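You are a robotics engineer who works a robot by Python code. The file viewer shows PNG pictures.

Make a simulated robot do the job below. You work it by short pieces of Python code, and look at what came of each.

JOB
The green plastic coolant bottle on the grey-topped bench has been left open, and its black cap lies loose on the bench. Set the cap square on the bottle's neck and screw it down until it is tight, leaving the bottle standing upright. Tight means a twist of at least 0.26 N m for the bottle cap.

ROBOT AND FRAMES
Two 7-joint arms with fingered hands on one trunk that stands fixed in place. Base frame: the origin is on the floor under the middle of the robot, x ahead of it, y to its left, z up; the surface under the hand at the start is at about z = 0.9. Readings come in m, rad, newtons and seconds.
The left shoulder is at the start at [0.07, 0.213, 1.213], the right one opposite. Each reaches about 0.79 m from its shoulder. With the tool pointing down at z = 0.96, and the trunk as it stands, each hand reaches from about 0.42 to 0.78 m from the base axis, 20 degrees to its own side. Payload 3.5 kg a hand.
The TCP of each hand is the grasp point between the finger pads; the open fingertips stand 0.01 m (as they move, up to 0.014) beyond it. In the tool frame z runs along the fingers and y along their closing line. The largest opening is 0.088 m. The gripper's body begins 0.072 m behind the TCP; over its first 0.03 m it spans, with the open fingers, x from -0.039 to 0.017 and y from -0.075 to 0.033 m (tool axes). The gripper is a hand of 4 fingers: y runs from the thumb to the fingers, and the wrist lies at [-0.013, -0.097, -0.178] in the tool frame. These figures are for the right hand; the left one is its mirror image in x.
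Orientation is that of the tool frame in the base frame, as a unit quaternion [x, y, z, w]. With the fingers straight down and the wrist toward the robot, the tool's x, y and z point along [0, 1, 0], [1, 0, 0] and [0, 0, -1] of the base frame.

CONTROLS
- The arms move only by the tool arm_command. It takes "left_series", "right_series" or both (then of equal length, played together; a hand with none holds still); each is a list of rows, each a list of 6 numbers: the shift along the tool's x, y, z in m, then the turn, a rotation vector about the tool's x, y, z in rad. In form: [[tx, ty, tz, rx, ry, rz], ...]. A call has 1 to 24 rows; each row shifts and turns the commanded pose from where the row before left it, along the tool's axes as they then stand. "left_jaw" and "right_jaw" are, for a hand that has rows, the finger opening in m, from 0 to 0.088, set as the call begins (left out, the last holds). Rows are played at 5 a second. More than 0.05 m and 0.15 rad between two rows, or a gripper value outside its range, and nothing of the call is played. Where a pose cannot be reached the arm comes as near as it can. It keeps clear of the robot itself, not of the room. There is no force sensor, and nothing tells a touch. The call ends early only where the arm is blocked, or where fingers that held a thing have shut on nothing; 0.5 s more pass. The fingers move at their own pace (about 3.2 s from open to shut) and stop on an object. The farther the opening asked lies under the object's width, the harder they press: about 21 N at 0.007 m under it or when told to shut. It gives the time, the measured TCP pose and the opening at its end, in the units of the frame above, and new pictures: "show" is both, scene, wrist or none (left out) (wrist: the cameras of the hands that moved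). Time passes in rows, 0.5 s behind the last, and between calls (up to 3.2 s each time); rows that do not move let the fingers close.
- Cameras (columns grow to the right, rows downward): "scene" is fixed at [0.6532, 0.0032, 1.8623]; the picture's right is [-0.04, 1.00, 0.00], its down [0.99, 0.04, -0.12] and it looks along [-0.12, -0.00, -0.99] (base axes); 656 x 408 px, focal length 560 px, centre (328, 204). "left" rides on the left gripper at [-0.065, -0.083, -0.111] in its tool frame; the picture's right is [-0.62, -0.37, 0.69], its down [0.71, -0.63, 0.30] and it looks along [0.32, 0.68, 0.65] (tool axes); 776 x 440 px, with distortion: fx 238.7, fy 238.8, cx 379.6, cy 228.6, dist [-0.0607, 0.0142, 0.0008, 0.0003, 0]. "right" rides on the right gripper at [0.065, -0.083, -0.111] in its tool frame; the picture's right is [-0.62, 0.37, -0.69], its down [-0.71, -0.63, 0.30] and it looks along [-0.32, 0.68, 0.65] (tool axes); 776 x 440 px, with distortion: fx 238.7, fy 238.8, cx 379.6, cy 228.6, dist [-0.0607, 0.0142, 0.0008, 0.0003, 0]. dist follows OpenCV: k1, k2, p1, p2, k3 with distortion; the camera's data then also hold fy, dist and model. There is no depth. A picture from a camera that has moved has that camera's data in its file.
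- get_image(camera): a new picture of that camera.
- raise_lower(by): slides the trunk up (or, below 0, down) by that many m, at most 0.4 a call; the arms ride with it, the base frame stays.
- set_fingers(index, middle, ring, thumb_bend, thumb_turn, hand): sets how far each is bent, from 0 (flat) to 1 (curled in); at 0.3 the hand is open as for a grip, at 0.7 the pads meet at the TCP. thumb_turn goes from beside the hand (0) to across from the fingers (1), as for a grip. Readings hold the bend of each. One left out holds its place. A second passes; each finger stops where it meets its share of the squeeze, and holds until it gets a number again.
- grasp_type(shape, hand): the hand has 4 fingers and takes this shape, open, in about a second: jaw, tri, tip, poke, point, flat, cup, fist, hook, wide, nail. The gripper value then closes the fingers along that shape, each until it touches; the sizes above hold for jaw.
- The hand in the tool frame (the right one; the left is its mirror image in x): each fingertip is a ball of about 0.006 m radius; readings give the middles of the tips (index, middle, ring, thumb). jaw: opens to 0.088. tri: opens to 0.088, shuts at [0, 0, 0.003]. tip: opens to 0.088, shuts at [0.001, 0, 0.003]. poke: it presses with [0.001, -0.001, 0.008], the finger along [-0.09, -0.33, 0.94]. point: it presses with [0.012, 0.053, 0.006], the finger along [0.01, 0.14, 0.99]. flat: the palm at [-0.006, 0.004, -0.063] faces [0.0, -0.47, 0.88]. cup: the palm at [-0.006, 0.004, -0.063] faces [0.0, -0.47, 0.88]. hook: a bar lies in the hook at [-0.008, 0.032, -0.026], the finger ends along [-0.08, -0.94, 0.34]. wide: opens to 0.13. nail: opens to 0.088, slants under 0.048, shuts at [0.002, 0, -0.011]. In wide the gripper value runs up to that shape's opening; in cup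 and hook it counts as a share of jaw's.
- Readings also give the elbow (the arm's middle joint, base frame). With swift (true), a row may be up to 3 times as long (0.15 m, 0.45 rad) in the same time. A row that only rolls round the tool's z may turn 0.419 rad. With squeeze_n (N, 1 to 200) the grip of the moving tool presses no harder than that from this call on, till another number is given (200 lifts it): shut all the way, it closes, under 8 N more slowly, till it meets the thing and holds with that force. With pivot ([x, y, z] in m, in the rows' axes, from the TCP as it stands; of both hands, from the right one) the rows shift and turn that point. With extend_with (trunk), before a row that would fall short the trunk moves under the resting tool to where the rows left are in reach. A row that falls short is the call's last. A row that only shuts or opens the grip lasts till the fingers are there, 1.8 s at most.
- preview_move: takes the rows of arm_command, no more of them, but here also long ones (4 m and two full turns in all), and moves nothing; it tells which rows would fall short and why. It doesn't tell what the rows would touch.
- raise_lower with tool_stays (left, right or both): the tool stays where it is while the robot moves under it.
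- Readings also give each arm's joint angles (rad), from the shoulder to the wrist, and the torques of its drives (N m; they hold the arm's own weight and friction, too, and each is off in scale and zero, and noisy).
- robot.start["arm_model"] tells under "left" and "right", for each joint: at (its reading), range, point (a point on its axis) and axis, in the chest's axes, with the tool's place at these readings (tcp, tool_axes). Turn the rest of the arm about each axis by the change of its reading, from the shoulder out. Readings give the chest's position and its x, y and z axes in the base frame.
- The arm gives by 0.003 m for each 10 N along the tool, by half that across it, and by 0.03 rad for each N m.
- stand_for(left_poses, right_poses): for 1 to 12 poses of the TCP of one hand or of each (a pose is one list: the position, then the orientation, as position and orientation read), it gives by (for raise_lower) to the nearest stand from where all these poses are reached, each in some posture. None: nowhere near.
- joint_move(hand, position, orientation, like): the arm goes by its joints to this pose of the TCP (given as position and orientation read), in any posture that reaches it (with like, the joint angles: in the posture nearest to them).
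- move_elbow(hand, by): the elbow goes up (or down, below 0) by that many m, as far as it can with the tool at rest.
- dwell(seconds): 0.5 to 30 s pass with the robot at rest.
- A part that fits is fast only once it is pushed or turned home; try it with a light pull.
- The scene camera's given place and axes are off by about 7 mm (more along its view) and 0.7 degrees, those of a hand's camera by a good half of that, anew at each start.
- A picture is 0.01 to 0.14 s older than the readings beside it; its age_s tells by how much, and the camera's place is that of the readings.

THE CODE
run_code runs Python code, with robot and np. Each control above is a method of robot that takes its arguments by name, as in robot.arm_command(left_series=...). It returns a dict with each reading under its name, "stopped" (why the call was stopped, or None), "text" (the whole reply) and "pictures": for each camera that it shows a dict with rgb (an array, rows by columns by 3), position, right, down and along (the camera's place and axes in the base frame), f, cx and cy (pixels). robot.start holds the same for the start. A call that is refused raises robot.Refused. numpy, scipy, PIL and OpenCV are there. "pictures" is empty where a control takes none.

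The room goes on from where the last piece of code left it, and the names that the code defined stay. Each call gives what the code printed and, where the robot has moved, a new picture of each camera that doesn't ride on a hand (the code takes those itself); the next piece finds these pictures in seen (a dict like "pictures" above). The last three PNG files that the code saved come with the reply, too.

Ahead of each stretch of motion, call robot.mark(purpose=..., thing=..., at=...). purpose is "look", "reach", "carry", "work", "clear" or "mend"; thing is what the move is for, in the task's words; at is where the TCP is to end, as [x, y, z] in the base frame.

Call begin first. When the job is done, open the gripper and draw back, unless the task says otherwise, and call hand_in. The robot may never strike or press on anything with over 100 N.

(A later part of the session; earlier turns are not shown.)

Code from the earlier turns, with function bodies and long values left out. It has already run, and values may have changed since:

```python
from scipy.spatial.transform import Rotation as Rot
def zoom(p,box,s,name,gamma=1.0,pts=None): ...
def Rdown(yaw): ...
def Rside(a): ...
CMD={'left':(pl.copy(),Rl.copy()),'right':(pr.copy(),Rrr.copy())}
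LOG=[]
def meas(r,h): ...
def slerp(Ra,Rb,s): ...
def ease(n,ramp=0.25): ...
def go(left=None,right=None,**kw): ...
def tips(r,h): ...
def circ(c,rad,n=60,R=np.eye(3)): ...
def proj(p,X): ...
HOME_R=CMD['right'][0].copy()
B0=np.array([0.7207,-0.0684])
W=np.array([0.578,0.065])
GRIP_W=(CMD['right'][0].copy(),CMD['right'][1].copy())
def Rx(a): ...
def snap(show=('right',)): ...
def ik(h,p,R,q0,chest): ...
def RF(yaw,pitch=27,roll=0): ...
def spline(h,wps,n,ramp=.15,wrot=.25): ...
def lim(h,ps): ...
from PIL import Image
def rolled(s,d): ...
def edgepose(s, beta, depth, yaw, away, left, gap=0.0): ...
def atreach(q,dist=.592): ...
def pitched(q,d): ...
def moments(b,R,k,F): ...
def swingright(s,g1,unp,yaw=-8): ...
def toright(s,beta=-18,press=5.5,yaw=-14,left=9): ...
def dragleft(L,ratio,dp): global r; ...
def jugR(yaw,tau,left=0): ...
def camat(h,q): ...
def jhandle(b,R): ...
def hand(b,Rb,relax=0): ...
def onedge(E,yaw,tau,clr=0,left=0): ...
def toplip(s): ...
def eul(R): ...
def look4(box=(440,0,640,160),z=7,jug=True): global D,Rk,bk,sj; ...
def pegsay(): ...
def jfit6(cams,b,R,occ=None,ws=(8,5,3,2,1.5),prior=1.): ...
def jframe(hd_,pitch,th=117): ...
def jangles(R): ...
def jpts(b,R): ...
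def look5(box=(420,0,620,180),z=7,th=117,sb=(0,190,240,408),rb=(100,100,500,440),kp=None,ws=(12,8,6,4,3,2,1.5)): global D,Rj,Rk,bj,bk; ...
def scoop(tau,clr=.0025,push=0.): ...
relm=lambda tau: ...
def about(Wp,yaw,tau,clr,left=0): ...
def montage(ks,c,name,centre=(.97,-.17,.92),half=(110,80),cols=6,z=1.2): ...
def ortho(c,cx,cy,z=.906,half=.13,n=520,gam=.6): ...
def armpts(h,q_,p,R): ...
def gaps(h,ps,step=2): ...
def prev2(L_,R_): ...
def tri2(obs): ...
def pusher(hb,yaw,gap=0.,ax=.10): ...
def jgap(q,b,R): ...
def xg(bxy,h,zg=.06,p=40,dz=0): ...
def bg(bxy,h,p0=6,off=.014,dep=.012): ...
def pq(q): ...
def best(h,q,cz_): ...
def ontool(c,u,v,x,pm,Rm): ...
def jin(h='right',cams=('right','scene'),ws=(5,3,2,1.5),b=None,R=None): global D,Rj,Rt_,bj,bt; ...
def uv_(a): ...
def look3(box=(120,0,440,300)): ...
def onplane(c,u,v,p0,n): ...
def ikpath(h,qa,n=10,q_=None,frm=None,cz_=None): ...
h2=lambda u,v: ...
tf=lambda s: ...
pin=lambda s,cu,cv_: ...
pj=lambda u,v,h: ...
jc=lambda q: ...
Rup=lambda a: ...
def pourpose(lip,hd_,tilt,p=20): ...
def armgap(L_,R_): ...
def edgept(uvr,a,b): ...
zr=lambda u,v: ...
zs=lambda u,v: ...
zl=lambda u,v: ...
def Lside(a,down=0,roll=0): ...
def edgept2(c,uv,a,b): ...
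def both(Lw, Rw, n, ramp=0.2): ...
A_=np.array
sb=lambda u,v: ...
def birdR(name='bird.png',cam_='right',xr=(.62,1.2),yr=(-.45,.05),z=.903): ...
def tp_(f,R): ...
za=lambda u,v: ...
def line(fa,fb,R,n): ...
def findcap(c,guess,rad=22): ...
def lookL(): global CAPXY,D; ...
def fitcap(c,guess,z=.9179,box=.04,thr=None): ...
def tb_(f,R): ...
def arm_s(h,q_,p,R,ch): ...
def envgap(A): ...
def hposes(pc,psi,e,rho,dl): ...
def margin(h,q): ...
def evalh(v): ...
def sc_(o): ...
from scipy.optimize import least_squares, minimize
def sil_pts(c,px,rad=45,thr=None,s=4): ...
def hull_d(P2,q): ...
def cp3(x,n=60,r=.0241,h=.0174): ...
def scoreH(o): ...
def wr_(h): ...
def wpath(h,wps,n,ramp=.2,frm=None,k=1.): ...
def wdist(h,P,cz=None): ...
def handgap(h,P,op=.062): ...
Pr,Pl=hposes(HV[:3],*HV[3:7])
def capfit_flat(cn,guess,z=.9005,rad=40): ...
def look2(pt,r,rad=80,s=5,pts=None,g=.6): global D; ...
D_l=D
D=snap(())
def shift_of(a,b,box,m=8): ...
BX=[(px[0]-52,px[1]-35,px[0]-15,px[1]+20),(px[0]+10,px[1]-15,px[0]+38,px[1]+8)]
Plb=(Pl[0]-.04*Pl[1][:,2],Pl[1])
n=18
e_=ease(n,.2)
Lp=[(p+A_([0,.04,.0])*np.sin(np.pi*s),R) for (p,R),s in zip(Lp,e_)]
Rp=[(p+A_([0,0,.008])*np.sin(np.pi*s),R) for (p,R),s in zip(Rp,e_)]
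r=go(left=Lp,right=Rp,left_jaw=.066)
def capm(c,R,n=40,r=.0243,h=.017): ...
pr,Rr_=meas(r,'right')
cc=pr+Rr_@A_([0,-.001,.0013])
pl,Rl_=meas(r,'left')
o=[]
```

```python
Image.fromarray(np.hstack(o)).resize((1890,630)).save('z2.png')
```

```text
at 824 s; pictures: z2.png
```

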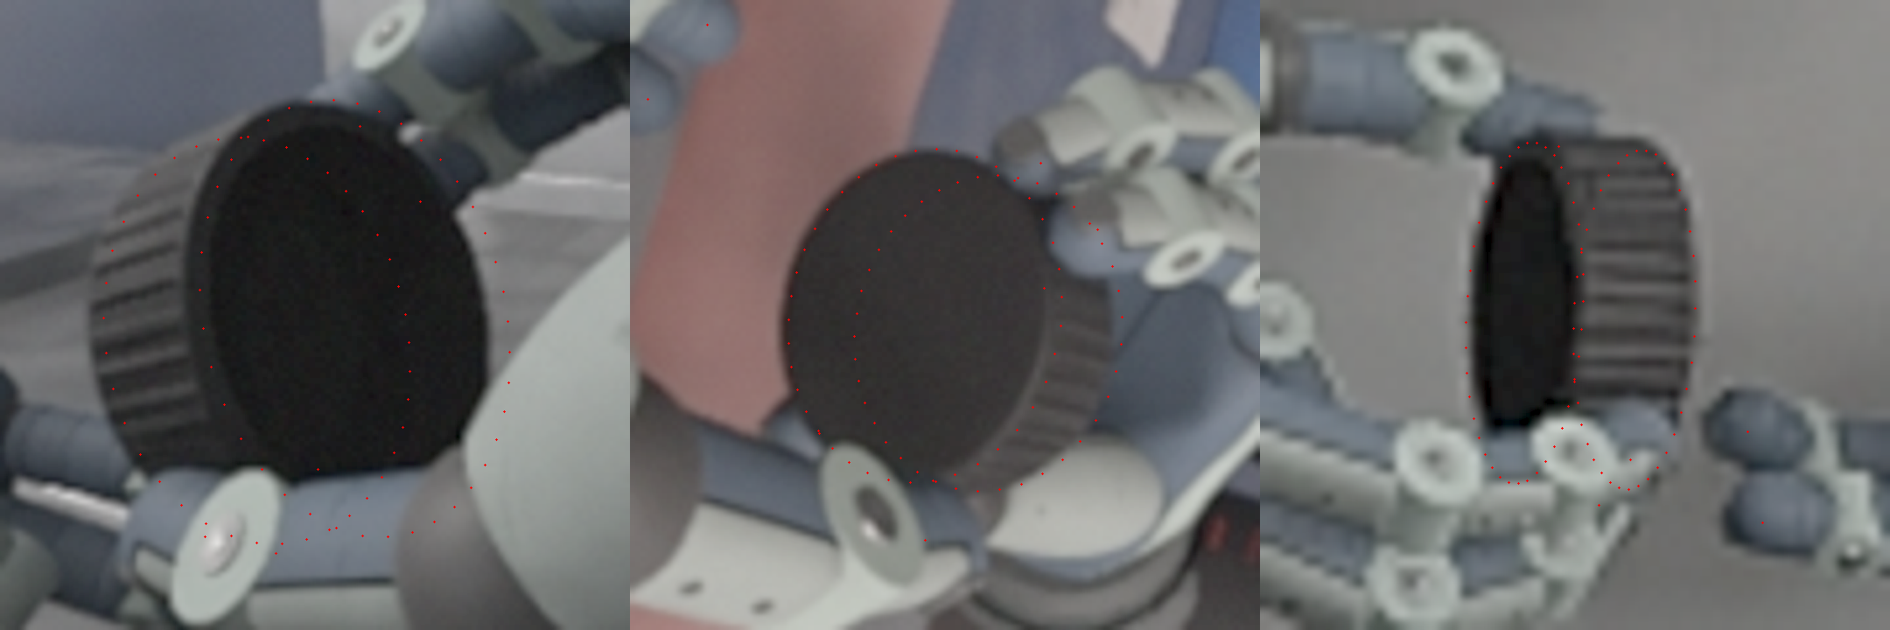

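```python
from scipy.ndimage import map_coordinates, gaussian_filter
def edge_obs(c,P3,T3,rng_=4,minG=2.0):
    # for model points P3 with tangents T3 find the nearest strong edge along the normal
    g=gaussian_filter((255*(c['rgb']/255.)**.6),(.6,.6,0)); uv=proj(c,P3); t=proj(c,P3+1e-4*T3)-uv; t/=np.linalg.norm(t,axis=1)[:,None]; nn=np.c_[-t[:,1],t[:,0]]
    s=np.arange(-rng_,rng_+.01,.2); X=uv[:,None,:]+s[None,:,None]*nn[:,None,:]-.5
    I=np.stack([map_coordinates(g[...,k],[X[...,1],X[...,0]],order=1) for k in range(3)],-1); G=np.linalg.norm(I[:,5:]-I[:,:-5],axis=2)/1.73; sm=(s[5:]+s[:-5])/2
    j=(G*np.exp(-(sm/(1.5*rng_))**2)).argmax(1); return uv+sm[j][:,None]*nn,nn,G[np.arange(len(j)),j]>minG
def capedges(c0,R,campos,r=.0243,h=.0168,ri=.0205,n=72):
    # R[:,2] points to the closed face
    a=np.linspace(0,2*np.pi,n,endpoint=False); U=np.c_[np.cos(a),np.sin(a),0*a]; T=np.c_[-np.sin(a),np.cos(a),0*a]; v=(campos-c0)@R
    near=np.sign(v[2]); face=(U@v)>r
    P=[r*U+[0,0,near*h/2],(r*U+[0,0,-near*h/2])[face]]; TT=[T,T[face]]
    if near<0: P.append(ri*U+[0,0,-h/2]); TT.append(T)
    return np.vstack(P),np.vstack(TT)
def capfit6(cs,c0,R,its=(4,3,2,1.5),prior=3.,**kw):
    c0=A_(c0,float); R00=R.copy()
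    for rg in its:
        ob=[]
        for c in cs:
            P,T=capedges(c0,R,c['position'],**kw); q,nn,ok=edge_obs(c,c0+P@R.T,T@R.T,rg); ob.append((c,P[ok],q[ok],nn[ok]))
        def f(x):
            Rn=R@Rot.from_rotvec([x[3],x[4],0]).as_matrix()
            return np.concatenate([((proj(c,c0+x[:3]+P@Rn.T)-q)*nn).sum(1) for c,P,q,nn in ob]+[prior*(Rn[:,2]-R00[:,2])])
        s=least_squares(f,np.zeros(5),loss='cauchy',f_scale=.6,x_scale=[.001]*3+[.03]*2); c0=c0+s.x[:3]; R=R@Rot.from_rotvec([s.x[3],s.x[4],0]).as_matrix()
    return c0,R,round(np.median(abs(s.fun)),2)
for cs in (['right'],['left'],['right','left']):
    c1,R1,e=capfit6([D[k] for k in cs],cc+Rr_@A_([.001,0,.0005]),Rr_)
    print(cs,e,'in right',((c1-pr)@Rr_).round(4),(R1[:,2]@Rr_).round(3),'in left',((c1-pl)@Rl_).round(4),(R1[:,2]@Rl_).round(3))
```

```text
['right'] 0.42 in right [0.0005 0.0002 0.0046] [0.001 0.008 1.   ] in left [0.002  0.0007 0.0409] [-0.011  0.005 -1.   ]
['left'] 0.19 in right [ 0.0008 -0.0011  0.004 ] [-0.049 -0.021  0.999] in left [0.0033 0.0004 0.0414] [ 0.019  0.055 -0.998]
['right', 'left'] 0.44 in right [ 0.0006 -0.0008  0.0037] [-0.025 -0.012  1.   ] in left [0.003  0.0005 0.0417] [ 0.009  0.032 -0.999]
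at 824 s; pictures: none, as the robot has not moved
```

```python
tgt=(CMD['left'][0]+CMD['left'][1]@A_([.003,.0015,.0395]),CMD['left'][1])
robot.mark(purpose='reach',thing='black cap',at=[float(x) for x in tgt[0].round(4)])
r=go(left=spline('left',[tgt],6,.3))
look2(cc,r,rad=100,s=4,pts=np.vstack([tips(r,'right'),tips(r,'left')]))
pr,Rr_=meas(r,'right'); pl,Rl_=meas(r,'left')
for cs in (['right'],['left'],['right','left']):
    c1,R1,e=capfit6([D[k] for k in cs],pr+Rr_@A_([.0006,-.0006,.004]),Rr_)
    print(cs,e,'in right',((c1-pr)@Rr_).round(4),(R1[:,2]@Rr_).round(3),'in left',((c1-pl)@Rl_).round(4),(R1[:,2]@Rl_).round(3))
```

```text
t 825.5 stopped None chest [0.0042, -0.0005, 1.0318]
left [0.6893 0.0473 1.0043] err mm [ 0.9 -0.2 -1.8] rot [-0.001  -0.      0.0021] w 0.0638 bend [0.4, 0.4, 0.95, 0.42, 0.99]
   tips [[-0.0075, 0.0395, 0.0029], [0.0075, 0.0388, 0.0029], [0.0215, -0.0059, -0.0454], [0.0004, -0.04, 0.0018]]
   q [1.56, 0.426, 1.763, 0.759, 0.628, -0.817, 0.511] tau [16.39, -0.38, 5.2, 0.27, -1.19, -0.34, 0.06]
right [0.6896 0.0407 1.0076] err mm [-0.3 -1.4 -3.3] rot [-0.0039 -0.0004 -0.0037] w 0.0423 bend [0.52, 0.52, 1.0, 0.5, 1.0]
   tips [[0.0069, 0.0263, 0.0027], [-0.007, 0.0258, 0.003], [-0.0207, -0.0039, -0.0555], [-0.001, -0.0296, 0.0023]]
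   q [1.773, 0.244, 0.74, 0.911, -0.754, -0.161, -0.024] tau [16.95, 0.76, 4.64, -3.62, -1.06, 0.51, 0.01]
['right'] 0.4 in right [ 0.0006 -0.0003  0.004 ] [-0.005 -0.002  1.   ] in left [-0.0008 -0.0012  0.0033] [-0.001  0.011 -1.   ]
['left'] 0.31 in right [0.0005 0.001  0.0027] [-0.04  -0.022  0.999] in left [-0.0021 -0.0011  0.0046] [ 0.019  0.045 -0.999]
['right', 'left'] 0.45 in right [0.0004 0.0005 0.0026] [-0.057  0.038  0.998] in left [-0.0016 -0.001   0.0046] [-0.041  0.063 -0.997]
at 826 s; pictures: scene, z.png
```

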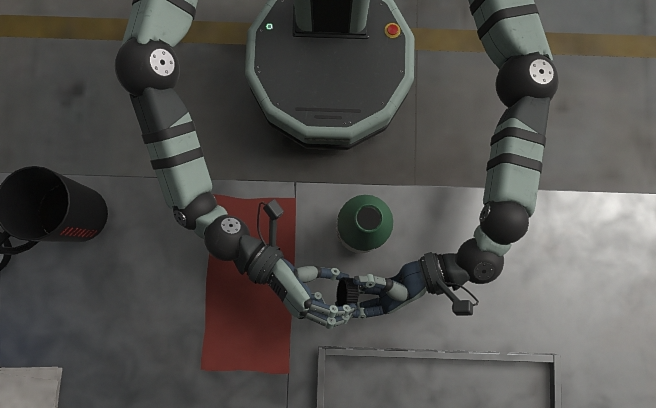

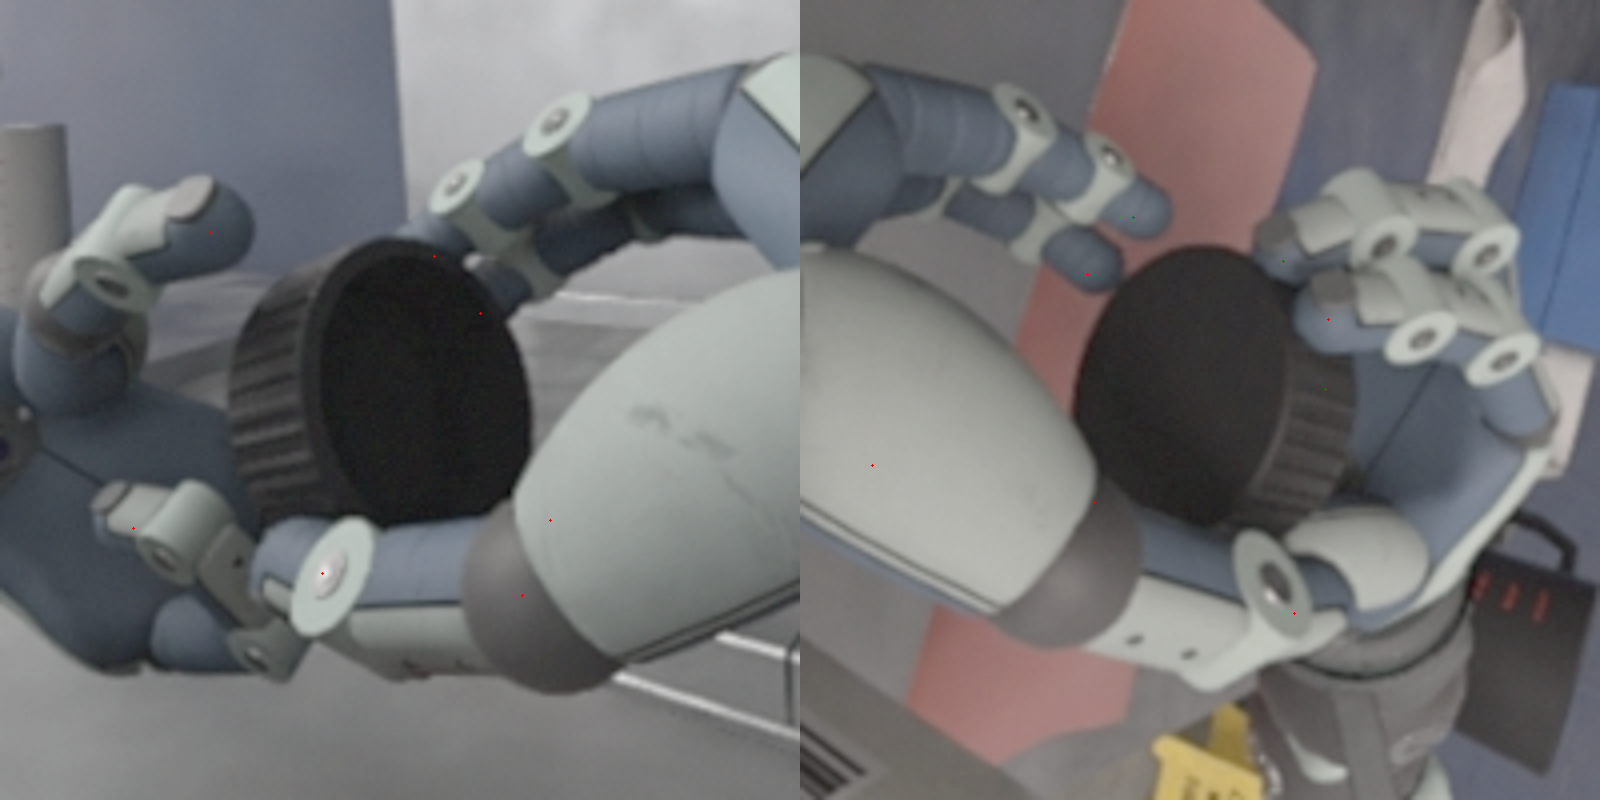

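```python
tgt=(CMD['left'][0]+CMD['left'][1]@A_([-.001,0,.0015]),CMD['left'][1])
r=go(left=[tgt]*6,left_jaw=0,squeeze_n=6)
look2(cc,r,rad=100,s=4,pts=np.vstack([tips(r,'right'),tips(r,'left')]))
pr,Rr_=meas(r,'right'); pl,Rl_=meas(r,'left')
for cs in (['right'],['left'],['right','left']):
    c1,R1,e=capfit6([D[k] for k in cs],pr+Rr_@A_([.0006,-.0006,.004]),Rr_)
    print(cs,e,'in right',((c1-pr)@Rr_).round(4),(R1[:,2]@Rr_).round(3),'in left',((c1-pl)@Rl_).round(4),(R1[:,2]@Rl_).round(3))
px=proj(D['scene'],A_([cc]))[0].astype(int); zoom(D['scene'],(px[0]-40,px[1]-30,px[0]+40,px[1]+30),12,'z2.png',.6);
```

```text
t 827.2 stopped None chest [0.0042, -0.0004, 1.0318]
left [0.6914 0.0454 1.0059] err mm [ 2.2 -0.8 -1.2] rot [-0.001  -0.      0.0021] w 0.0426 bend [0.51, 0.5, 0.97, 0.5, 1.0]
   tips [[-0.0062, 0.0264, 0.0027], [0.0061, 0.0283, 0.0035], [0.0211, -0.0064, -0.0489], [0.0002, -0.0278, 0.0019]]
   q [1.564, 0.421, 1.759, 0.752, 0.628, -0.819, 0.513] tau [15.96, -0.08, 5.16, -0.07, -1.14, -0.12, 0.08]
right [0.6897 0.0408 1.0075] err mm [-0.2 -1.3 -3.4] rot [-0.0039 -0.0004 -0.0037] w 0.0419 bend [0.51, 0.52, 1.0, 0.5, 1.0]
   tips [[0.008, 0.0264, 0.0033], [-0.007, 0.0258, 0.003], [-0.0221, -0.0033, -0.0557], [0.0006, -0.0299, 0.0027]]
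   q [1.773, 0.244, 0.742, 0.911, -0.754, -0.161, -0.024] tau [17.18, 0.44, 4.99, -3.32, -1.2, 0.52, 0.04]
['right'] 0.52 in right [0.0002 0.0007 0.005 ] [-0.043  0.001  0.999] in left [ 0.0006 -0.0011 -0.0001] [-0.004  0.048 -0.999]
['left'] 0.27 in right [ 0.0043 -0.0008  0.005 ] [-0.064 -0.039  0.997] in left [ 0.002  -0.0052 -0.0001] [ 0.035  0.07  -0.997]
['right', 'left'] 0.51 in right [ 0.0016 -0.0017  0.0023] [-0.039 -0.023  0.999] in left [ 0.003  -0.0025  0.0026] [ 0.02   0.044 -0.999]
at 827 s; pictures: scene, z.png, z2.png
```

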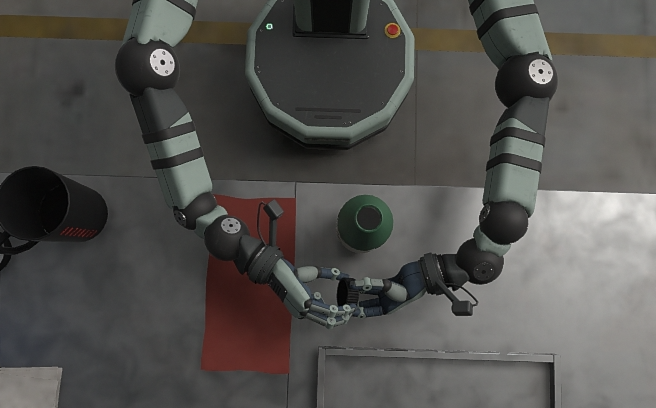

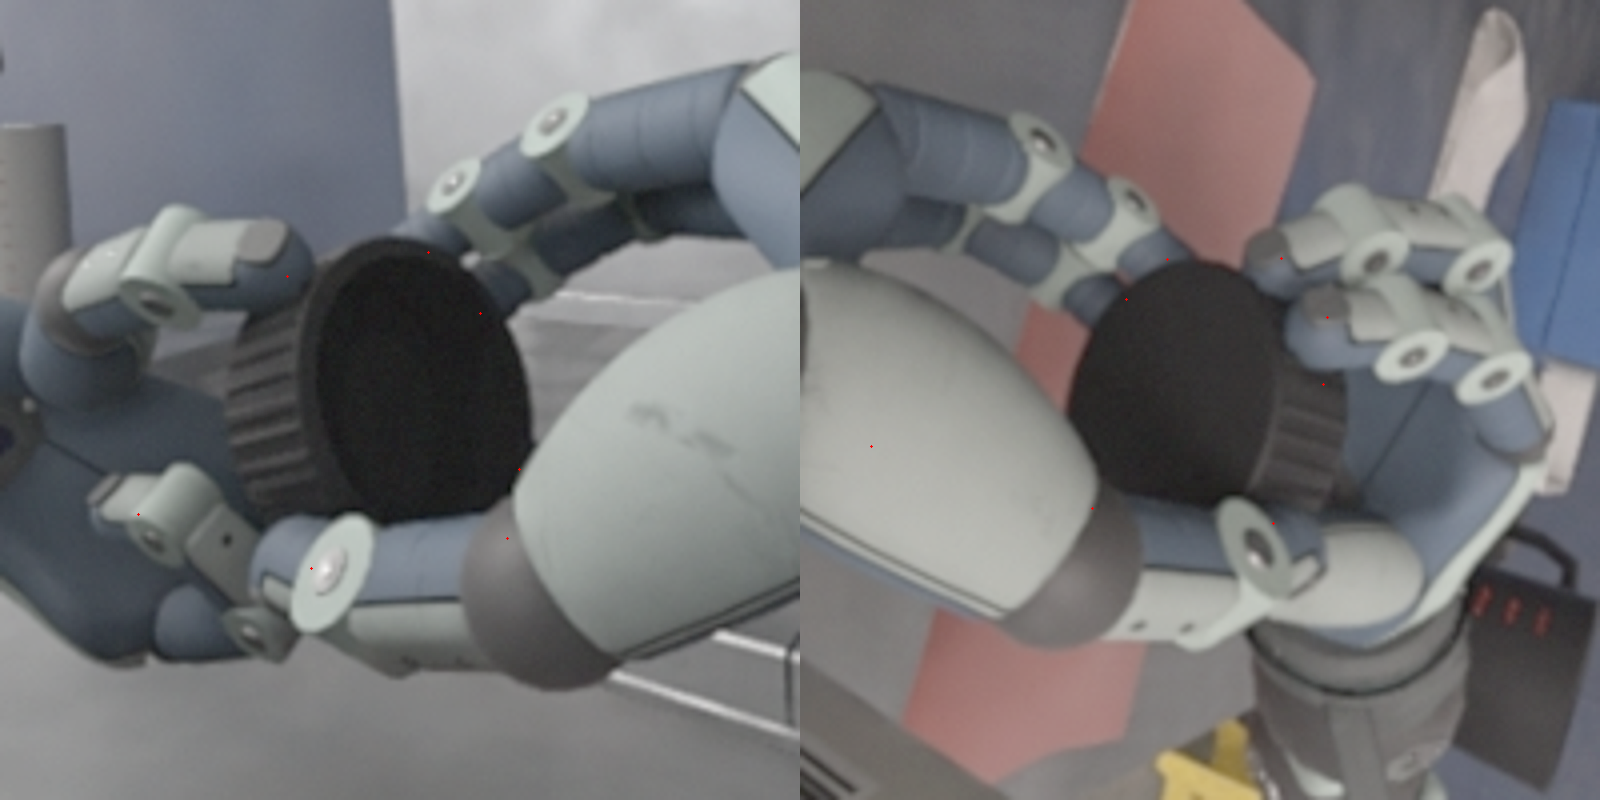

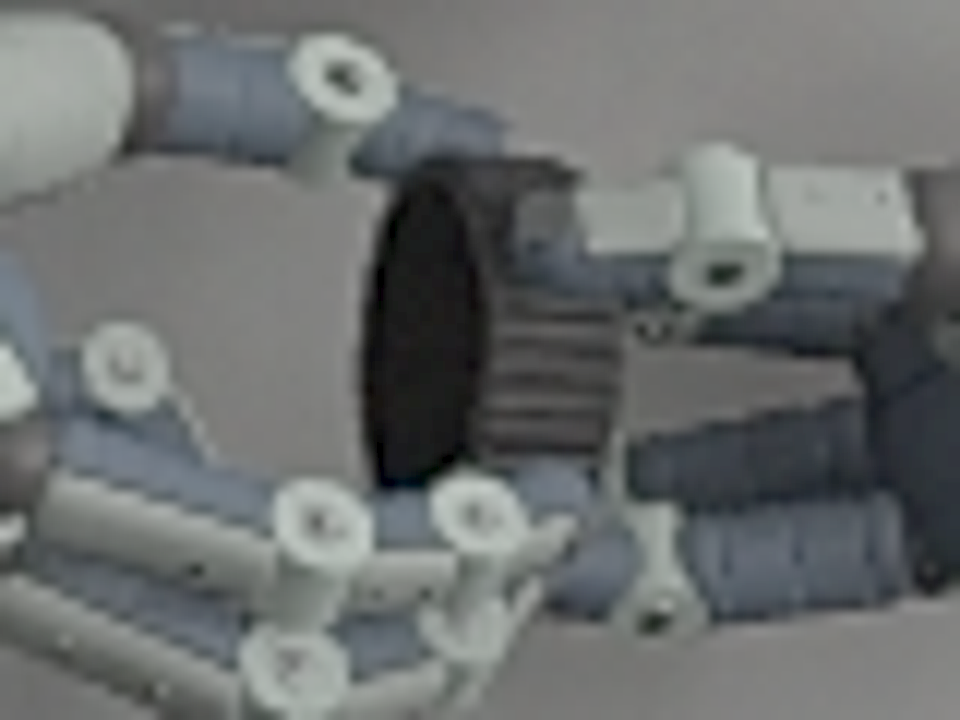

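```python
robot.mark(purpose='clear',thing='black cap',at=[float(x) for x in (Pr[0]-.04*Pr[1][:,2]).round(4)])
r=go(right=[CMD['right']]*3,right_jaw=.066)
look2(cc,r,rad=100,s=4,pts=np.vstack([tips(r,'right'),tips(r,'left')]))
D_h=D
```

```text
t 828.9 stopped None chest [0.0042, -0.0004, 1.0318]
left [0.6916 0.0456 1.0055] err mm [ 2.4 -0.6 -1.6] rot [-0.001  -0.      0.0021] w 0.0424 bend [0.51, 0.5, 1.0, 0.5, 1.0]
   tips [[-0.0062, 0.0264, 0.0027], [0.0061, 0.0283, 0.0035], [0.0211, -0.004, -0.0546], [0.0002, -0.0278, 0.0019]]
   q [1.564, 0.421, 1.759, 0.752, 0.628, -0.819, 0.513] tau [16.44, -0.27, 5.47, 0.42, -1.14, -0.27, 0.03]
right [0.6896 0.0407 1.0077] err mm [-0.3 -1.4 -3.2] rot [-0.0039 -0.0004 -0.0037] w 0.0665 bend [0.4, 0.4, 0.95, 0.4, 0.99]
   tips [[0.0068, 0.0388, 0.0041], [-0.0074, 0.038, 0.0034], [-0.0202, -0.0057, -0.0468], [-0.0017, -0.0396, 0.0016]]
   q [1.773, 0.244, 0.74, 0.911, -0.754, -0.161, -0.024] tau [16.59, 0.88, 4.83, -3.4, -1.05, 0.52, 0.01]
at 829 s; pictures: scene, z.png
```

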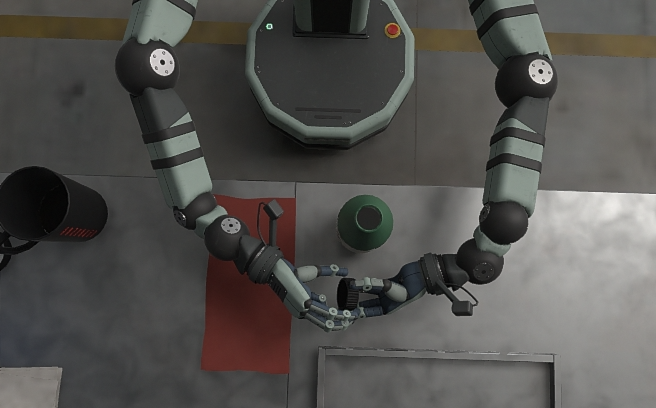

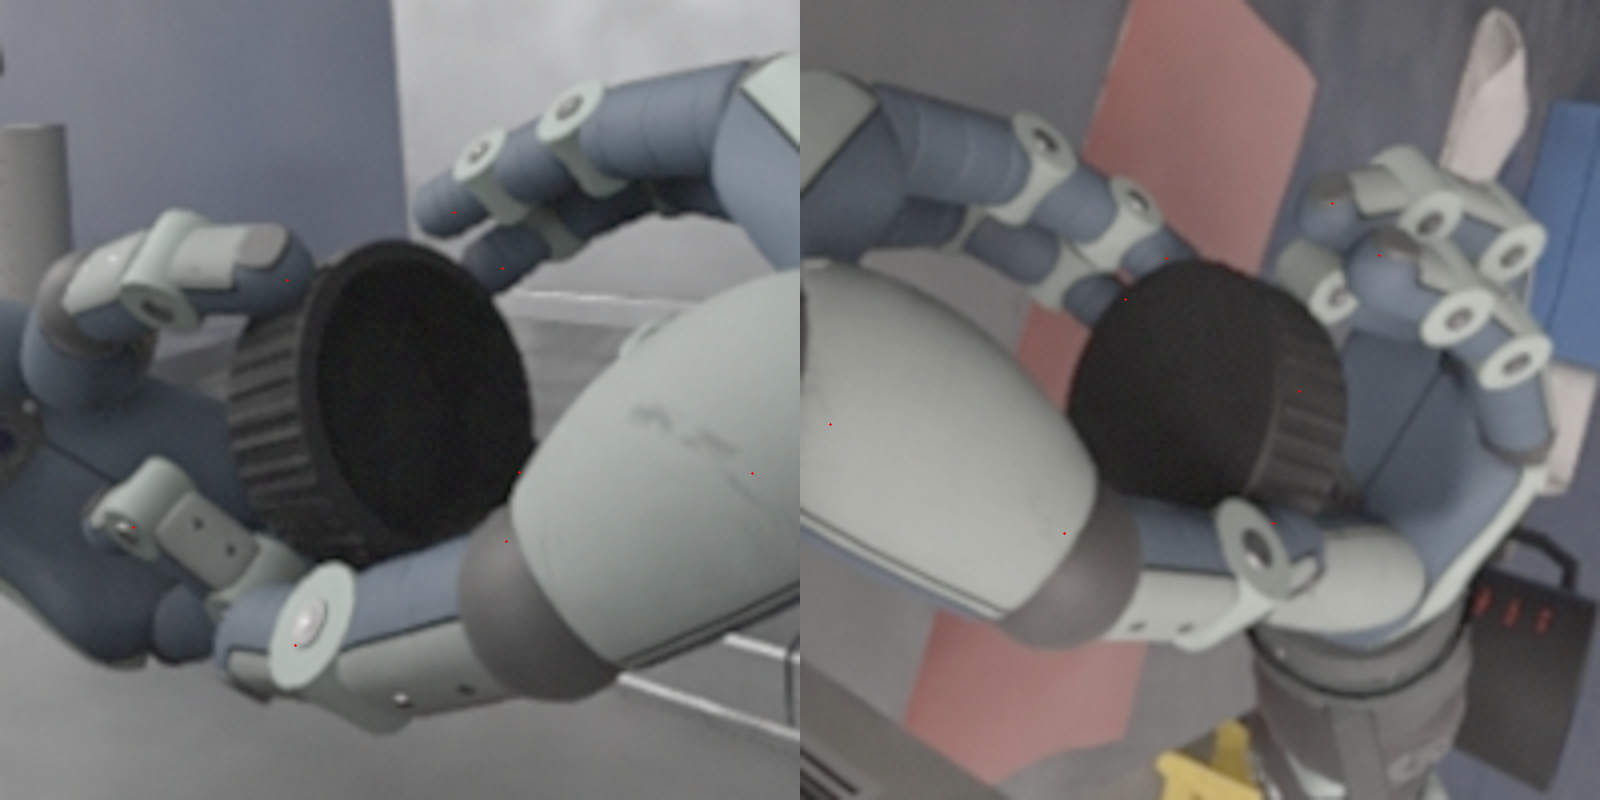

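```python
for i,x in enumerate(LOG[:26]):
    print(i,x.get('time_s'),np.round(x['right_position'],4),x['right_width'],x['right_bend'],np.round(x['right_fingertips'],3).tolist(),x['left_width'],x['chest position'][2])
print(GRIP_W,HOME_R,W,B0)
for cz in (1.1,1.15,1.2,1.27):
    o=[]
    for sg in (1,-1):
        q_=A_([2.1,.3,.3,1.0,0,-1.,0]); y=-20
        q_,e=ik('left',A_([W[0],W[1],1.092]),Rdown(y),q_,A_([.004,0,cz]))
        while e<.005 and margin('left',q_)>.08 and abs(y)<170:
            y+=4*sg; q_,e=ik('left',A_([W[0],W[1],1.092]),Rdown(y),q_,A_([.004,0,cz]))
        o.append((y,q_))
    qr,e=ik('right',A_([.5808,.0644,.9956]),Rside(55),A_(r['right_joint angles']),A_([.004,0,cz]))
    print(cz,o,qr,e)
```

```text
0 6.5 [ 0.6752 -0.1422  0.9898] 0.1296 [0.13, 0.15, 0.12, 0.0, 1.0] [[0.005, 0.071, -0.012], [-0.009, 0.07, -0.011], [-0.023, 0.071, -0.014], [-0.0, -0.071, -0.014]] 0.0741 1.2119
1 8.3 [ 0.7209 -0.0667  0.9955] 0.1296 [0.13, 0.15, 0.12, 0.0, 1.0] [[0.005, 0.071, -0.012], [-0.009, 0.07, -0.011], [-0.023, 0.071, -0.014], [-0.0, -0.071, -0.014]] 0.0741 1.2119
2 10.4 [ 0.721  -0.0684  0.9949] 0.0766 [0.35, 0.37, 0.37, 0.35, 0.98] [[0.005, 0.044, 0.003], [-0.01, 0.043, 0.002], [-0.023, 0.043, -0.0], [-0.0, -0.047, 0.001]] 0.0393 1.2119
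3 12.3 [ 0.6992 -0.0457  1.0049] 0.0781 [0.33, 0.37, 0.37, 0.35, 0.99] [[0.005, 0.046, 0.002], [-0.01, 0.043, 0.004], [-0.024, 0.042, 0.001], [-0.002, -0.048, 0.002]] 0.0253 1.2124
4 16.6 [0.5808 0.0644 0.9956] 0.0781 [0.33, 0.37, 0.38, 0.35, 0.98] [[0.005, 0.046, 0.002], [-0.01, 0.043, 0.004], [-0.023, 0.043, 0.001], [0.0, -0.048, 0.002]] 0.0273 1.2102
5 18.9 [0.5806 0.0625 0.9949] 0.1255 [0.15, 0.17, 0.15, 0.0, 1.0] [[0.005, 0.068, -0.01], [-0.01, 0.068, -0.009], [-0.024, 0.068, -0.012], [0.0, -0.068, -0.012]] 0.0273 1.2102
6 23.9 [ 0.7901 -0.1896  1.07  ] 0.1255 [0.15, 0.17, 0.15, 0.0, 1.0] [[0.005, 0.068, -0.01], [-0.01, 0.068, -0.009], [-0.024, 0.068, -0.012], [0.0, -0.068, -0.012]] 0.0273 1.2105
7 27.6 [ 0.8171 -0.1875  1.1406] 0.1256 [0.26, 0.25, 0.25, 0.07, 0.13] [[0.006, 0.054, -0.001], [-0.01, 0.058, 0.002], [-0.023, 0.056, -0.002], [0.088, -0.042, -0.062]] 0.0273 1.2119
8 30.6 [ 0.8171 -0.1858  0.9519] 0.1292 [0.26, 0.25, 0.25, 0.1, 0.0] [[0.006, 0.054, -0.001], [-0.01, 0.058, 0.002], [-0.023, 0.056, -0.002], [0.091, -0.036, -0.074]] 0.0273 1.0225
9 31.9 [ 0.8286 -0.1976  0.8987] 0.1291 [0.26, 0.25, 0.25, 0.09, 0.0] [[0.006, 0.054, -0.001], [-0.01, 0.058, 0.002], [-0.023, 0.056, -0.002], [0.091, -0.036, -0.074]] 0.0273 1.0224
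10 32.6 [ 0.8287 -0.1975  0.8945] 0.1292 [0.26, 0.25, 0.25, 0.09, 0.0] [[0.006, 0.054, -0.001], [-0.01, 0.058, 0.002], [-0.023, 0.056, -0.002], [0.091, -0.036, -0.074]] 0.0273 1.0225
11 33.4 [ 0.8287 -0.1982  0.8912] 0.1292 [0.26, 0.25, 0.25, 0.09, 0.0] [[0.006, 0.054, -0.001], [-0.01, 0.058, 0.002], [-0.023, 0.056, -0.002], [0.091, -0.036, -0.074]] 0.0273 1.0225
12 34.6 [ 0.8287 -0.197   0.8883] 0.1294 [0.25, 0.25, 0.25, 0.08, 0.0] [[0.006, 0.054, -0.001], [-0.01, 0.058, 0.002], [-0.023, 0.056, -0.002], [0.091, -0.036, -0.074]] 0.0273 1.0225
13 34.9 [ 0.8281 -0.1974  0.8864] 0.1295 [0.25, 0.24, 0.25, 0.08, 0.0] [[0.006, 0.055, -0.0], [-0.01, 0.058, 0.002], [-0.023, 0.056, -0.002], [0.091, -0.036, -0.074]] 0.0273 1.0225
14 35.3 [ 0.8273 -0.1973  0.8845] 0.13 [0.25, 0.24, 0.25, 0.08, 0.0] [[0.006, 0.056, -0.001], [-0.009, 0.059, 0.001], [-0.023, 0.056, -0.002], [0.091, -0.036, -0.074]] 0.0273 1.023
15 36.6 [ 0.7867 -0.1856  0.8833] 0.1301 [0.24, 0.23, 0.25, 0.08, 0.0] [[0.006, 0.056, -0.001], [-0.01, 0.06, 0.0], [-0.024, 0.057, -0.002], [0.091, -0.036, -0.074]] 0.0273 1.023
16 41.5 [ 0.4876 -0.1364  0.8969] 0.1302 [0.24, 0.22, 0.25, 0.07, 0.01] [[0.006, 0.056, -0.001], [-0.009, 0.061, 0.001], [-0.023, 0.057, -0.002], [0.091, -0.036, -0.074]] 0.0273 1.0226
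17 43.8 [ 0.5791 -0.1822  0.9149] 0.1297 [0.25, 0.25, 0.25, 0.07, 0.01] [[0.006, 0.055, -0.001], [-0.008, 0.058, 0.001], [-0.023, 0.057, -0.002], [0.091, -0.036, -0.074]] 0.0273 1.0224
18 44.5 [ 0.5796 -0.1818  0.9087] 0.1297 [0.25, 0.25, 0.25, 0.07, 0.01] [[0.006, 0.055, -0.001], [-0.008, 0.058, 0.001], [-0.023, 0.057, -0.002], [0.091, -0.036, -0.074]] 0.0273 1.0224
19 45.1 [ 0.5819 -0.1822  0.9051] 0.1297 [0.25, 0.25, 0.25, 0.07, 0.01] [[0.006, 0.055, -0.001], [-0.008, 0.058, 0.001], [-0.023, 0.057, -0.002], [0.091, -0.036, -0.074]] 0.0273 1.0224
20 45.7 [ 0.5794 -0.1821  0.9003] 0.1297 [0.25, 0.25, 0.25, 0.07, 0.01] [[0.006, 0.055, -0.001], [-0.008, 0.058, 0.001], [-0.023, 0.057, -0.002], [0.091, -0.036, -0.074]] 0.0273 1.0224
21 46.2 [ 0.5793 -0.1821  0.8967] 0.1297 [0.25, 0.24, 0.25, 0.07, 0.01] [[0.006, 0.055, -0.001], [-0.011, 0.058, 0.002], [-0.023, 0.057, -0.002], [0.091, -0.036, -0.074]] 0.0273 1.0225
22 50.2 [ 0.8278 -0.1637  0.8829] 0.1301 [0.25, 0.24, 0.25, 0.06, 0.01] [[0.006, 0.055, -0.001], [-0.01, 0.059, 0.002], [-0.023, 0.057, -0.002], [0.091, -0.036, -0.074]] 0.0273 1.0224
23 52.1 [ 0.7374 -0.1294  0.8846] 0.13 [0.25, 0.23, 0.25, 0.06, 0.01] [[0.006, 0.055, -0.001], [-0.01, 0.06, 0.001], [-0.023, 0.057, -0.002], [0.091, -0.036, -0.074]] 0.0273 1.0221
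24 53.3 [ 0.7362 -0.1404  0.8848] 0.1301 [0.24, 0.23, 0.25, 0.06, 0.01] [[0.006, 0.056, 0.0], [-0.01, 0.06, 0.002], [-0.023, 0.057, -0.002], [0.089, -0.036, -0.074]] 0.0273 1.0224
25 54.6 [ 0.7308 -0.1585  0.8814] 0.1297 [0.25, 0.23, 0.25, 0.06, 0.01] [[0.006, 0.055, -0.0], [-0.009, 0.058, 0.002], [-0.023, 0.057, -0.002], [0.089, -0.036, -0.074]] 0.0273 1.0225
(array([0.5793, 0.0622, 0.9958]), array([[-0.0382,  0.8202,  0.5707],
       [-0.0709, -0.572 ,  0.8172],
       [ 0.9968, -0.0092,  0.08  ]])) [ 0.721  -0.0665  0.9952] [0.578 0.065] [ 0.7207 -0.0684]
1.1 [(32, array([ 2.67, -0.34,  0.36,  1.35,  0.63, -0.78,  0.51])), (-120, array([ 1.94, -0.05,  0.71,  0.2 , -0.  , -1.94, -1.71]))] [ 1.66  0.27  0.89  1.84 -0.85  1.19 -0.21] 0.0
1.15 [(36, array([ 2.59, -0.35,  0.4 ,  1.4 ,  0.7 , -0.68,  0.59])), (-128, array([ 1.86, -0.07,  0.67,  0.2 , -0.02, -1.95, -1.86]))] [ 1.52  0.21  0.83  1.72 -1.07  1.12 -0.36] 0.0
1.2 [(36, array([ 2.5 , -0.34,  0.43,  1.46,  0.72, -0.55,  0.65])), (-136, array([ 1.78, -0.1 ,  0.6 ,  0.2 , -0.  , -1.94, -2.05]))] [ 1.34  0.19  0.85  1.57 -1.15  1.02 -0.44] 0.0
1.27 [(36, array([ 2.34, -0.33,  0.46,  1.48,  0.77, -0.38,  0.7 ])), (-140, array([ 1.66, -0.11,  0.53,  0.2 , -0.  , -1.87, -2.17]))] [ 1.14  0.15  0.87  1.33 -1.15  0.88 -0.4 ] 0.0
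at 829 s; pictures: none, as the robot has not moved
```

```python
Rg=Rside(55); PRE=(np.r_[W-.085*uv_(55)[:2],.997],Rg)
n=20; e_=ease(n,.2)
pr,Rr_=CMD['right']
Rp=spline('right',[(pr-.035*Rr_[:,2],Rr_),(A_([.655,-.035,1.015]),slerp(Rr_,Rg,.3)),(A_([.58,-.04,1.0]),slerp(Rr_,Rg,.8)),PRE],n,.15)
LD=(A_([.665,.15,.985]),Rdown(-45))
Lp=wpath('left',[LD],n-2); e_=ease(n-2,.2)
Lp=[CMD['left']]*2+[(p+A_([0,.04,.0])*np.sin(np.pi*s),R) for (p,R),s in zip(Lp,e_)]
for a,b in zip(Lp,Rp): print(a[0].round(3),round(wdist('left',a),3),np.round(handgap('left',a,.048),3),b[0].round(3),round(wdist('right',b),3),np.round(handgap('right',b,.088),3))
print(lim('left',Lp),lim('right',Rp),gaps('left',Lp),gaps('right',Rp))
print(prev2(Lp,Rp))
```

```text
[0.689 0.046 1.007] 0.561 [0.04  0.409 0.042] [0.69  0.039 1.012] 0.544 [0.026 0.262 0.074]
[0.689 0.046 1.007] 0.561 [0.04  0.409 0.042] [0.69  0.031 1.016] 0.543 [0.03  0.253 0.078]
[0.687 0.047 1.007] 0.561 [0.04  0.41  0.042] [0.689 0.017 1.021] 0.541 [0.037 0.24  0.083]
[0.682 0.049 1.008] 0.56 [0.037 0.411 0.044] [0.688 0.004 1.022] 0.538 [0.045 0.227 0.084]
[0.673 0.054 1.007] 0.559 [0.026 0.414 0.046] [ 0.682 -0.01   1.021] 0.525 [0.049 0.212 0.081]
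[0.661 0.06  1.005] 0.558 [0.012 0.42  0.049] [ 0.673 -0.023  1.019] 0.506 [0.051 0.199 0.076]
[0.649 0.068 1.001] 0.557 [-0.001  0.426  0.051] [ 0.663 -0.032  1.017] 0.485 [0.05  0.19  0.071]
[0.639 0.077 0.996] 0.556 [-0.006  0.432  0.053] [ 0.653 -0.035  1.015] 0.466 [0.047 0.188 0.067]
[0.63  0.087 0.989] 0.556 [-0.007  0.439  0.054] [ 0.644 -0.037  1.013] 0.449 [0.043 0.189 0.063]
[0.624 0.098 0.982] 0.555 [-0.006  0.447  0.053] [ 0.634 -0.038  1.01 ] 0.432 [0.04  0.192 0.059]
[0.621 0.108 0.975] 0.554 [0.004 0.455 0.048] [ 0.623 -0.039  1.008] 0.414 [0.037 0.195 0.056]
[0.621 0.119 0.969] 0.553 [0.015 0.464 0.045] [ 0.612 -0.039  1.005] 0.397 [0.036 0.2   0.053]
[0.624 0.129 0.965] 0.553 [0.027 0.472 0.044] [ 0.601 -0.04   1.003] 0.38 [0.036 0.206 0.05 ]
[0.629 0.137 0.963] 0.552 [0.039 0.479 0.045] [ 0.59  -0.04   1.001] 0.364 [0.038 0.213 0.048]
[0.636 0.143 0.965] 0.551 [0.047 0.485 0.048] [ 0.577 -0.04   1.   ] 0.348 [0.04  0.221 0.048]
[0.645 0.148 0.968] 0.551 [0.054 0.488 0.054] [ 0.565 -0.035  0.999] 0.333 [0.041 0.234 0.052]
[0.654 0.15  0.974] 0.551 [0.057 0.489 0.062] [ 0.551 -0.024  0.998] 0.32 [0.041 0.253 0.055]
[0.66 0.15 0.98] 0.551 [0.055 0.488 0.069] [ 0.539 -0.014  0.997] 0.311 [0.043 0.268 0.054]
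[0.664 0.15  0.984] 0.551 [0.055 0.487 0.073] [ 0.532 -0.007  0.997] 0.306 [0.045 0.277 0.055]
[0.665 0.15  0.985] 0.551 [0.054 0.486 0.075] [ 0.529 -0.005  0.997] 0.305 [0.046 0.28  0.056]
(np.float64(0.015), np.float64(0.185)) (np.float64(0.017), np.float64(0.088)) ('bottle 0.036 black 0.442 table 0.042 ikerr -0.000', array([ 2.23,  0.27,  0.56,  0.95,  0.26, -0.87, -1.  ])) ('bottle 0.066 black 0.072 table 0.047 ikerr -0.000', array([ 2.01,  0.45,  0.68,  2.24, -0.98,  1.27, -0.22]))
every row is in reach
left fingertips at the last pose, as now bent (base frame): [[0.679, 0.127, 0.981], [0.69, 0.135, 0.981], [0.678, 0.168, 1.039], [0.646, 0.17, 0.982]]
right fingertips at the last pose, as now bent (base frame): [[0.562, -0.024, 1.002], [0.561, -0.024, 0.988], [0.496, -0.04, 0.974], [0.496, 0.02, 0.993]]
at 829 s; pictures: scene
```

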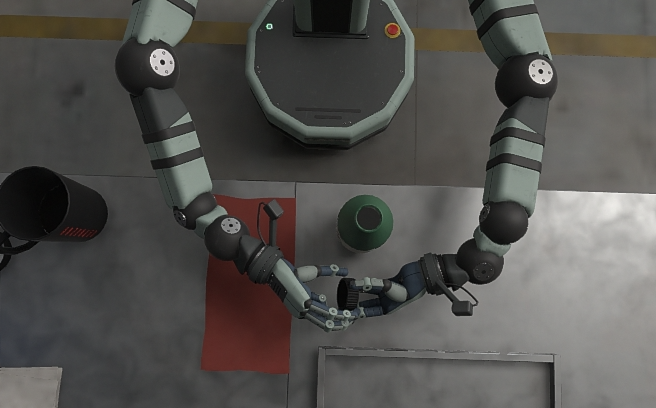

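```python
n=23
Rp=spline('right',[(pr-.035*Rr_[:,2],Rr_),(A_([.655,-.035,1.015]),slerp(Rr_,Rg,.3)),(A_([.58,-.04,1.0]),slerp(Rr_,Rg,.8)),PRE],n,.15)
pl,Rl_=CMD['left']; Re=RF(-50,10)
Lp=spline('left',[(pl-.02*Rl_[:,2],Rl_),(A_([.672,.11,1.0]),slerp(Rl_,Re,.2)),(A_([.648,.145,.99]),slerp(Rl_,Re,.55)),(A_([.665,.155,.99]),Re)],n,.13)
for a,b in zip(Lp,Rp): print(a[0].round(3),round(wdist('left',a),3),np.round(handgap('left',a,.048),3),b[0].round(3))
print(lim('left',Lp),lim('right',Rp),gaps('left',Lp),gaps('right',Rp))
print(prev2(Lp,Rp))
```

```text
[0.69  0.052 1.005] 0.562 [0.043 0.415 0.04 ] [0.69  0.04  1.012]
[0.69  0.066 1.001] 0.563 [0.045 0.428 0.035] [0.69  0.033 1.015]
[0.688 0.079 1.001] 0.566 [0.045 0.442 0.036] [0.69  0.023 1.019]
[0.683 0.092 1.   ] 0.571 [0.042 0.454 0.039] [0.689 0.01  1.022]
[0.677 0.102 1.   ] 0.576 [0.038 0.464 0.045] [ 0.686 -0.001  1.021]
[0.672 0.11  1.   ] 0.579 [0.036 0.472 0.05 ] [ 0.68  -0.013  1.02 ]
[0.668 0.117 0.999] 0.581 [0.036 0.477 0.054] [ 0.672 -0.024  1.019]
[0.663 0.124 0.998] 0.582 [0.037 0.482 0.058] [ 0.663 -0.031  1.017]
[0.658 0.13  0.996] 0.582 [0.039 0.486 0.062] [ 0.655 -0.035  1.015]
[0.654 0.135 0.993] 0.581 [0.041 0.489 0.066] [ 0.647 -0.036  1.013]
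[0.651 0.14  0.992] 0.579 [0.044 0.492 0.067] [ 0.638 -0.037  1.011]
[0.649 0.143 0.99 ] 0.577 [0.046 0.494 0.067] [ 0.629 -0.038  1.009]
[0.648 0.145 0.99 ] 0.574 [0.049 0.495 0.069] [ 0.62  -0.039  1.007]
[0.648 0.147 0.99 ] 0.571 [0.052 0.495 0.071] [ 0.611 -0.039  1.005]
[0.649 0.149 0.99 ] 0.568 [0.055 0.496 0.073] [ 0.601 -0.04   1.003]
[0.649 0.151 0.99 ] 0.564 [0.058 0.496 0.075] [ 0.591 -0.04   1.001]
[0.651 0.152 0.99 ] 0.56 [0.062 0.496 0.077] [ 0.58 -0.04  1.  ]
[0.653 0.153 0.99 ] 0.556 [0.064 0.496 0.077] [ 0.569 -0.037  0.999]
[0.655 0.154 0.99 ] 0.551 [0.065 0.496 0.076] [ 0.558 -0.03   0.998]
[0.658 0.155 0.99 ] 0.546 [0.066 0.495 0.075] [ 0.546 -0.02   0.998]
[0.662 0.155 0.99 ] 0.541 [0.067 0.494 0.075] [ 0.537 -0.011  0.997]
[0.664 0.155 0.99 ] 0.539 [0.066 0.493 0.074] [ 0.531 -0.006  0.997]
[0.665 0.155 0.99 ] 0.538 [0.066 0.492 0.074] [ 0.529 -0.005  0.997]
(np.float64(0.015), np.float64(0.163)) (np.float64(0.016), np.float64(0.076)) ('bottle 0.043 black 0.448 table 0.036 ikerr -0.000', array([ 2.26,  0.38,  0.5 ,  1.08, -0.05, -0.77, -0.94])) ('bottle 0.065 black 0.070 table 0.048 ikerr -0.000', array([ 2.  ,  0.45,  0.69,  2.24, -0.99,  1.26, -0.23]))
every row is in reach
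left fingertips at the last pose, as now bent (base frame): [[0.677, 0.13, 0.991], [0.689, 0.138, 0.991], [0.673, 0.179, 1.043], [0.648, 0.176, 0.982]]
right fingertips at the last pose, as now bent (base frame): [[0.562, -0.024, 1.001], [0.561, -0.024, 0.987], [0.496, -0.04, 0.973], [0.497, 0.02, 0.993]]
at 829 s; pictures: scene
```

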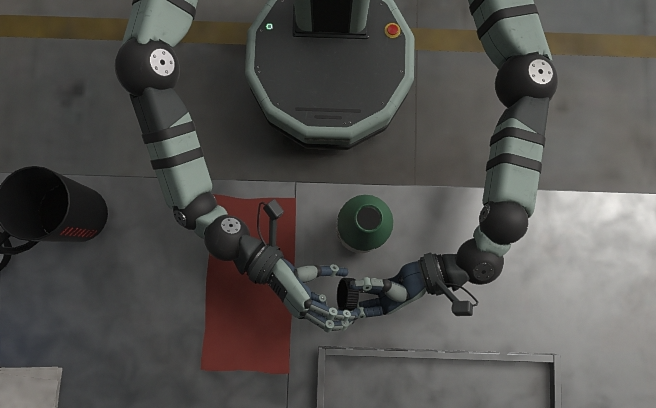

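```python
n=24
Rp=spline('right',[(pr-.035*Rr_[:,2],Rr_),(A_([.655,-.035,1.015]),slerp(Rr_,Rg,.3)),(A_([.58,-.04,1.0]),slerp(Rr_,Rg,.8)),PRE],n,.15)
Re=RF(-50,18)
Lp=spline('left',[(pl-.02*Rl_[:,2],Rl_),(A_([.669,.11,1.0]),slerp(Rl_,Re,.2)),(A_([.645,.145,.99]),slerp(Rl_,Re,.55)),(A_([.655,.15,.985]),Re)],n,.13)
print(lim('left',Lp),np.min([handgap('left',a,.048) for a in Lp],0))
assert lim('left',Lp)[1]<=.149 and prev2(Lp,Rp).startswith('every')
robot.mark(purpose='carry',thing='black cap',at=[.578,.065,1.10])
r=go(left=Lp,right=Rp,right_jaw=.088)
D=snap(('right','left'))
```

```text
(np.float64(0.014), np.float64(0.155)) [0.033  0.4142 0.0354]
Traceback (most recent call last):
  File "code462", line 6, in <module>
    assert lim('left',Lp)[1]<=.149 and prev2(Lp,Rp).startswith('every')
           ^^^^^^^^^^^^^^^^^^^^^^^^^^^^^^^^^^^^^^^^^^^^^^^^^^^^^^^^^^^^
AssertionError
at 829 s; pictures: none, as the robot has not moved
```

```python
Re=slerp(Rl_,RF(-50,10),.88)
Lp=spline('left',[(pl-.02*Rl_[:,2],Rl_),(A_([.669,.11,1.0]),slerp(Rl_,Re,.22)),(A_([.645,.145,.99]),slerp(Rl_,Re,.6)),(A_([.65,.15,.985]),Re)],n,.13)
print(lim('left',Lp),np.min([handgap('left',a,.048) for a in Lp],0))
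assert lim('left',Lp)[1]<=.149 and prev2(Lp,Rp).startswith('every')
robot.mark(purpose='carry',thing='black cap',at=[.578,.065,1.10])
r=go(left=Lp,right=Rp,right_jaw=.088)
D=snap(('right','left'))
```

```text
(np.float64(0.013), np.float64(0.138)) [0.0339 0.4135 0.0356]
t 834.9 stopped None chest [0.0036, -0.0001, 1.0323]
left [0.6508 0.151  0.9833] err mm [ 0.8  1.  -1.7] rot [0.0032 0.0032 0.0016] w 0.0424 bend [0.51, 0.5, 1.0, 0.5, 1.0]
   tips [[-0.0062, 0.0264, 0.0027], [0.0061, 0.0283, 0.0035], [0.0211, -0.004, -0.0546], [0.0002, -0.0278, 0.0019]]
   q [2.206, 0.424, 0.59, 1.042, 0.017, -0.869, -0.75] tau [14.09, -2.67, 4.91, -4.79, -0.95, 0.16, 0.1]
right [ 0.53   -0.0048  0.9939] err mm [ 0.8 -0.2 -3.1] rot [-0.0057  0.0018 -0.0029] w 0.0814 bend [0.3, 0.3, 0.95, 0.34, 0.98]
   tips [[0.0059, 0.0497, 0.0018], [-0.007, 0.0501, 0.0037], [-0.0202, -0.0057, -0.0468], [0.0002, -0.0499, 0.0011]]
   q [1.963, 0.447, 0.696, 2.238, -1.091, 1.262, -0.349] tau [11.5, 0.79, 5.25, -0.39, -0.7, -0.17, 0.02]
at 836 s; pictures: scene, right.png, left.png
```

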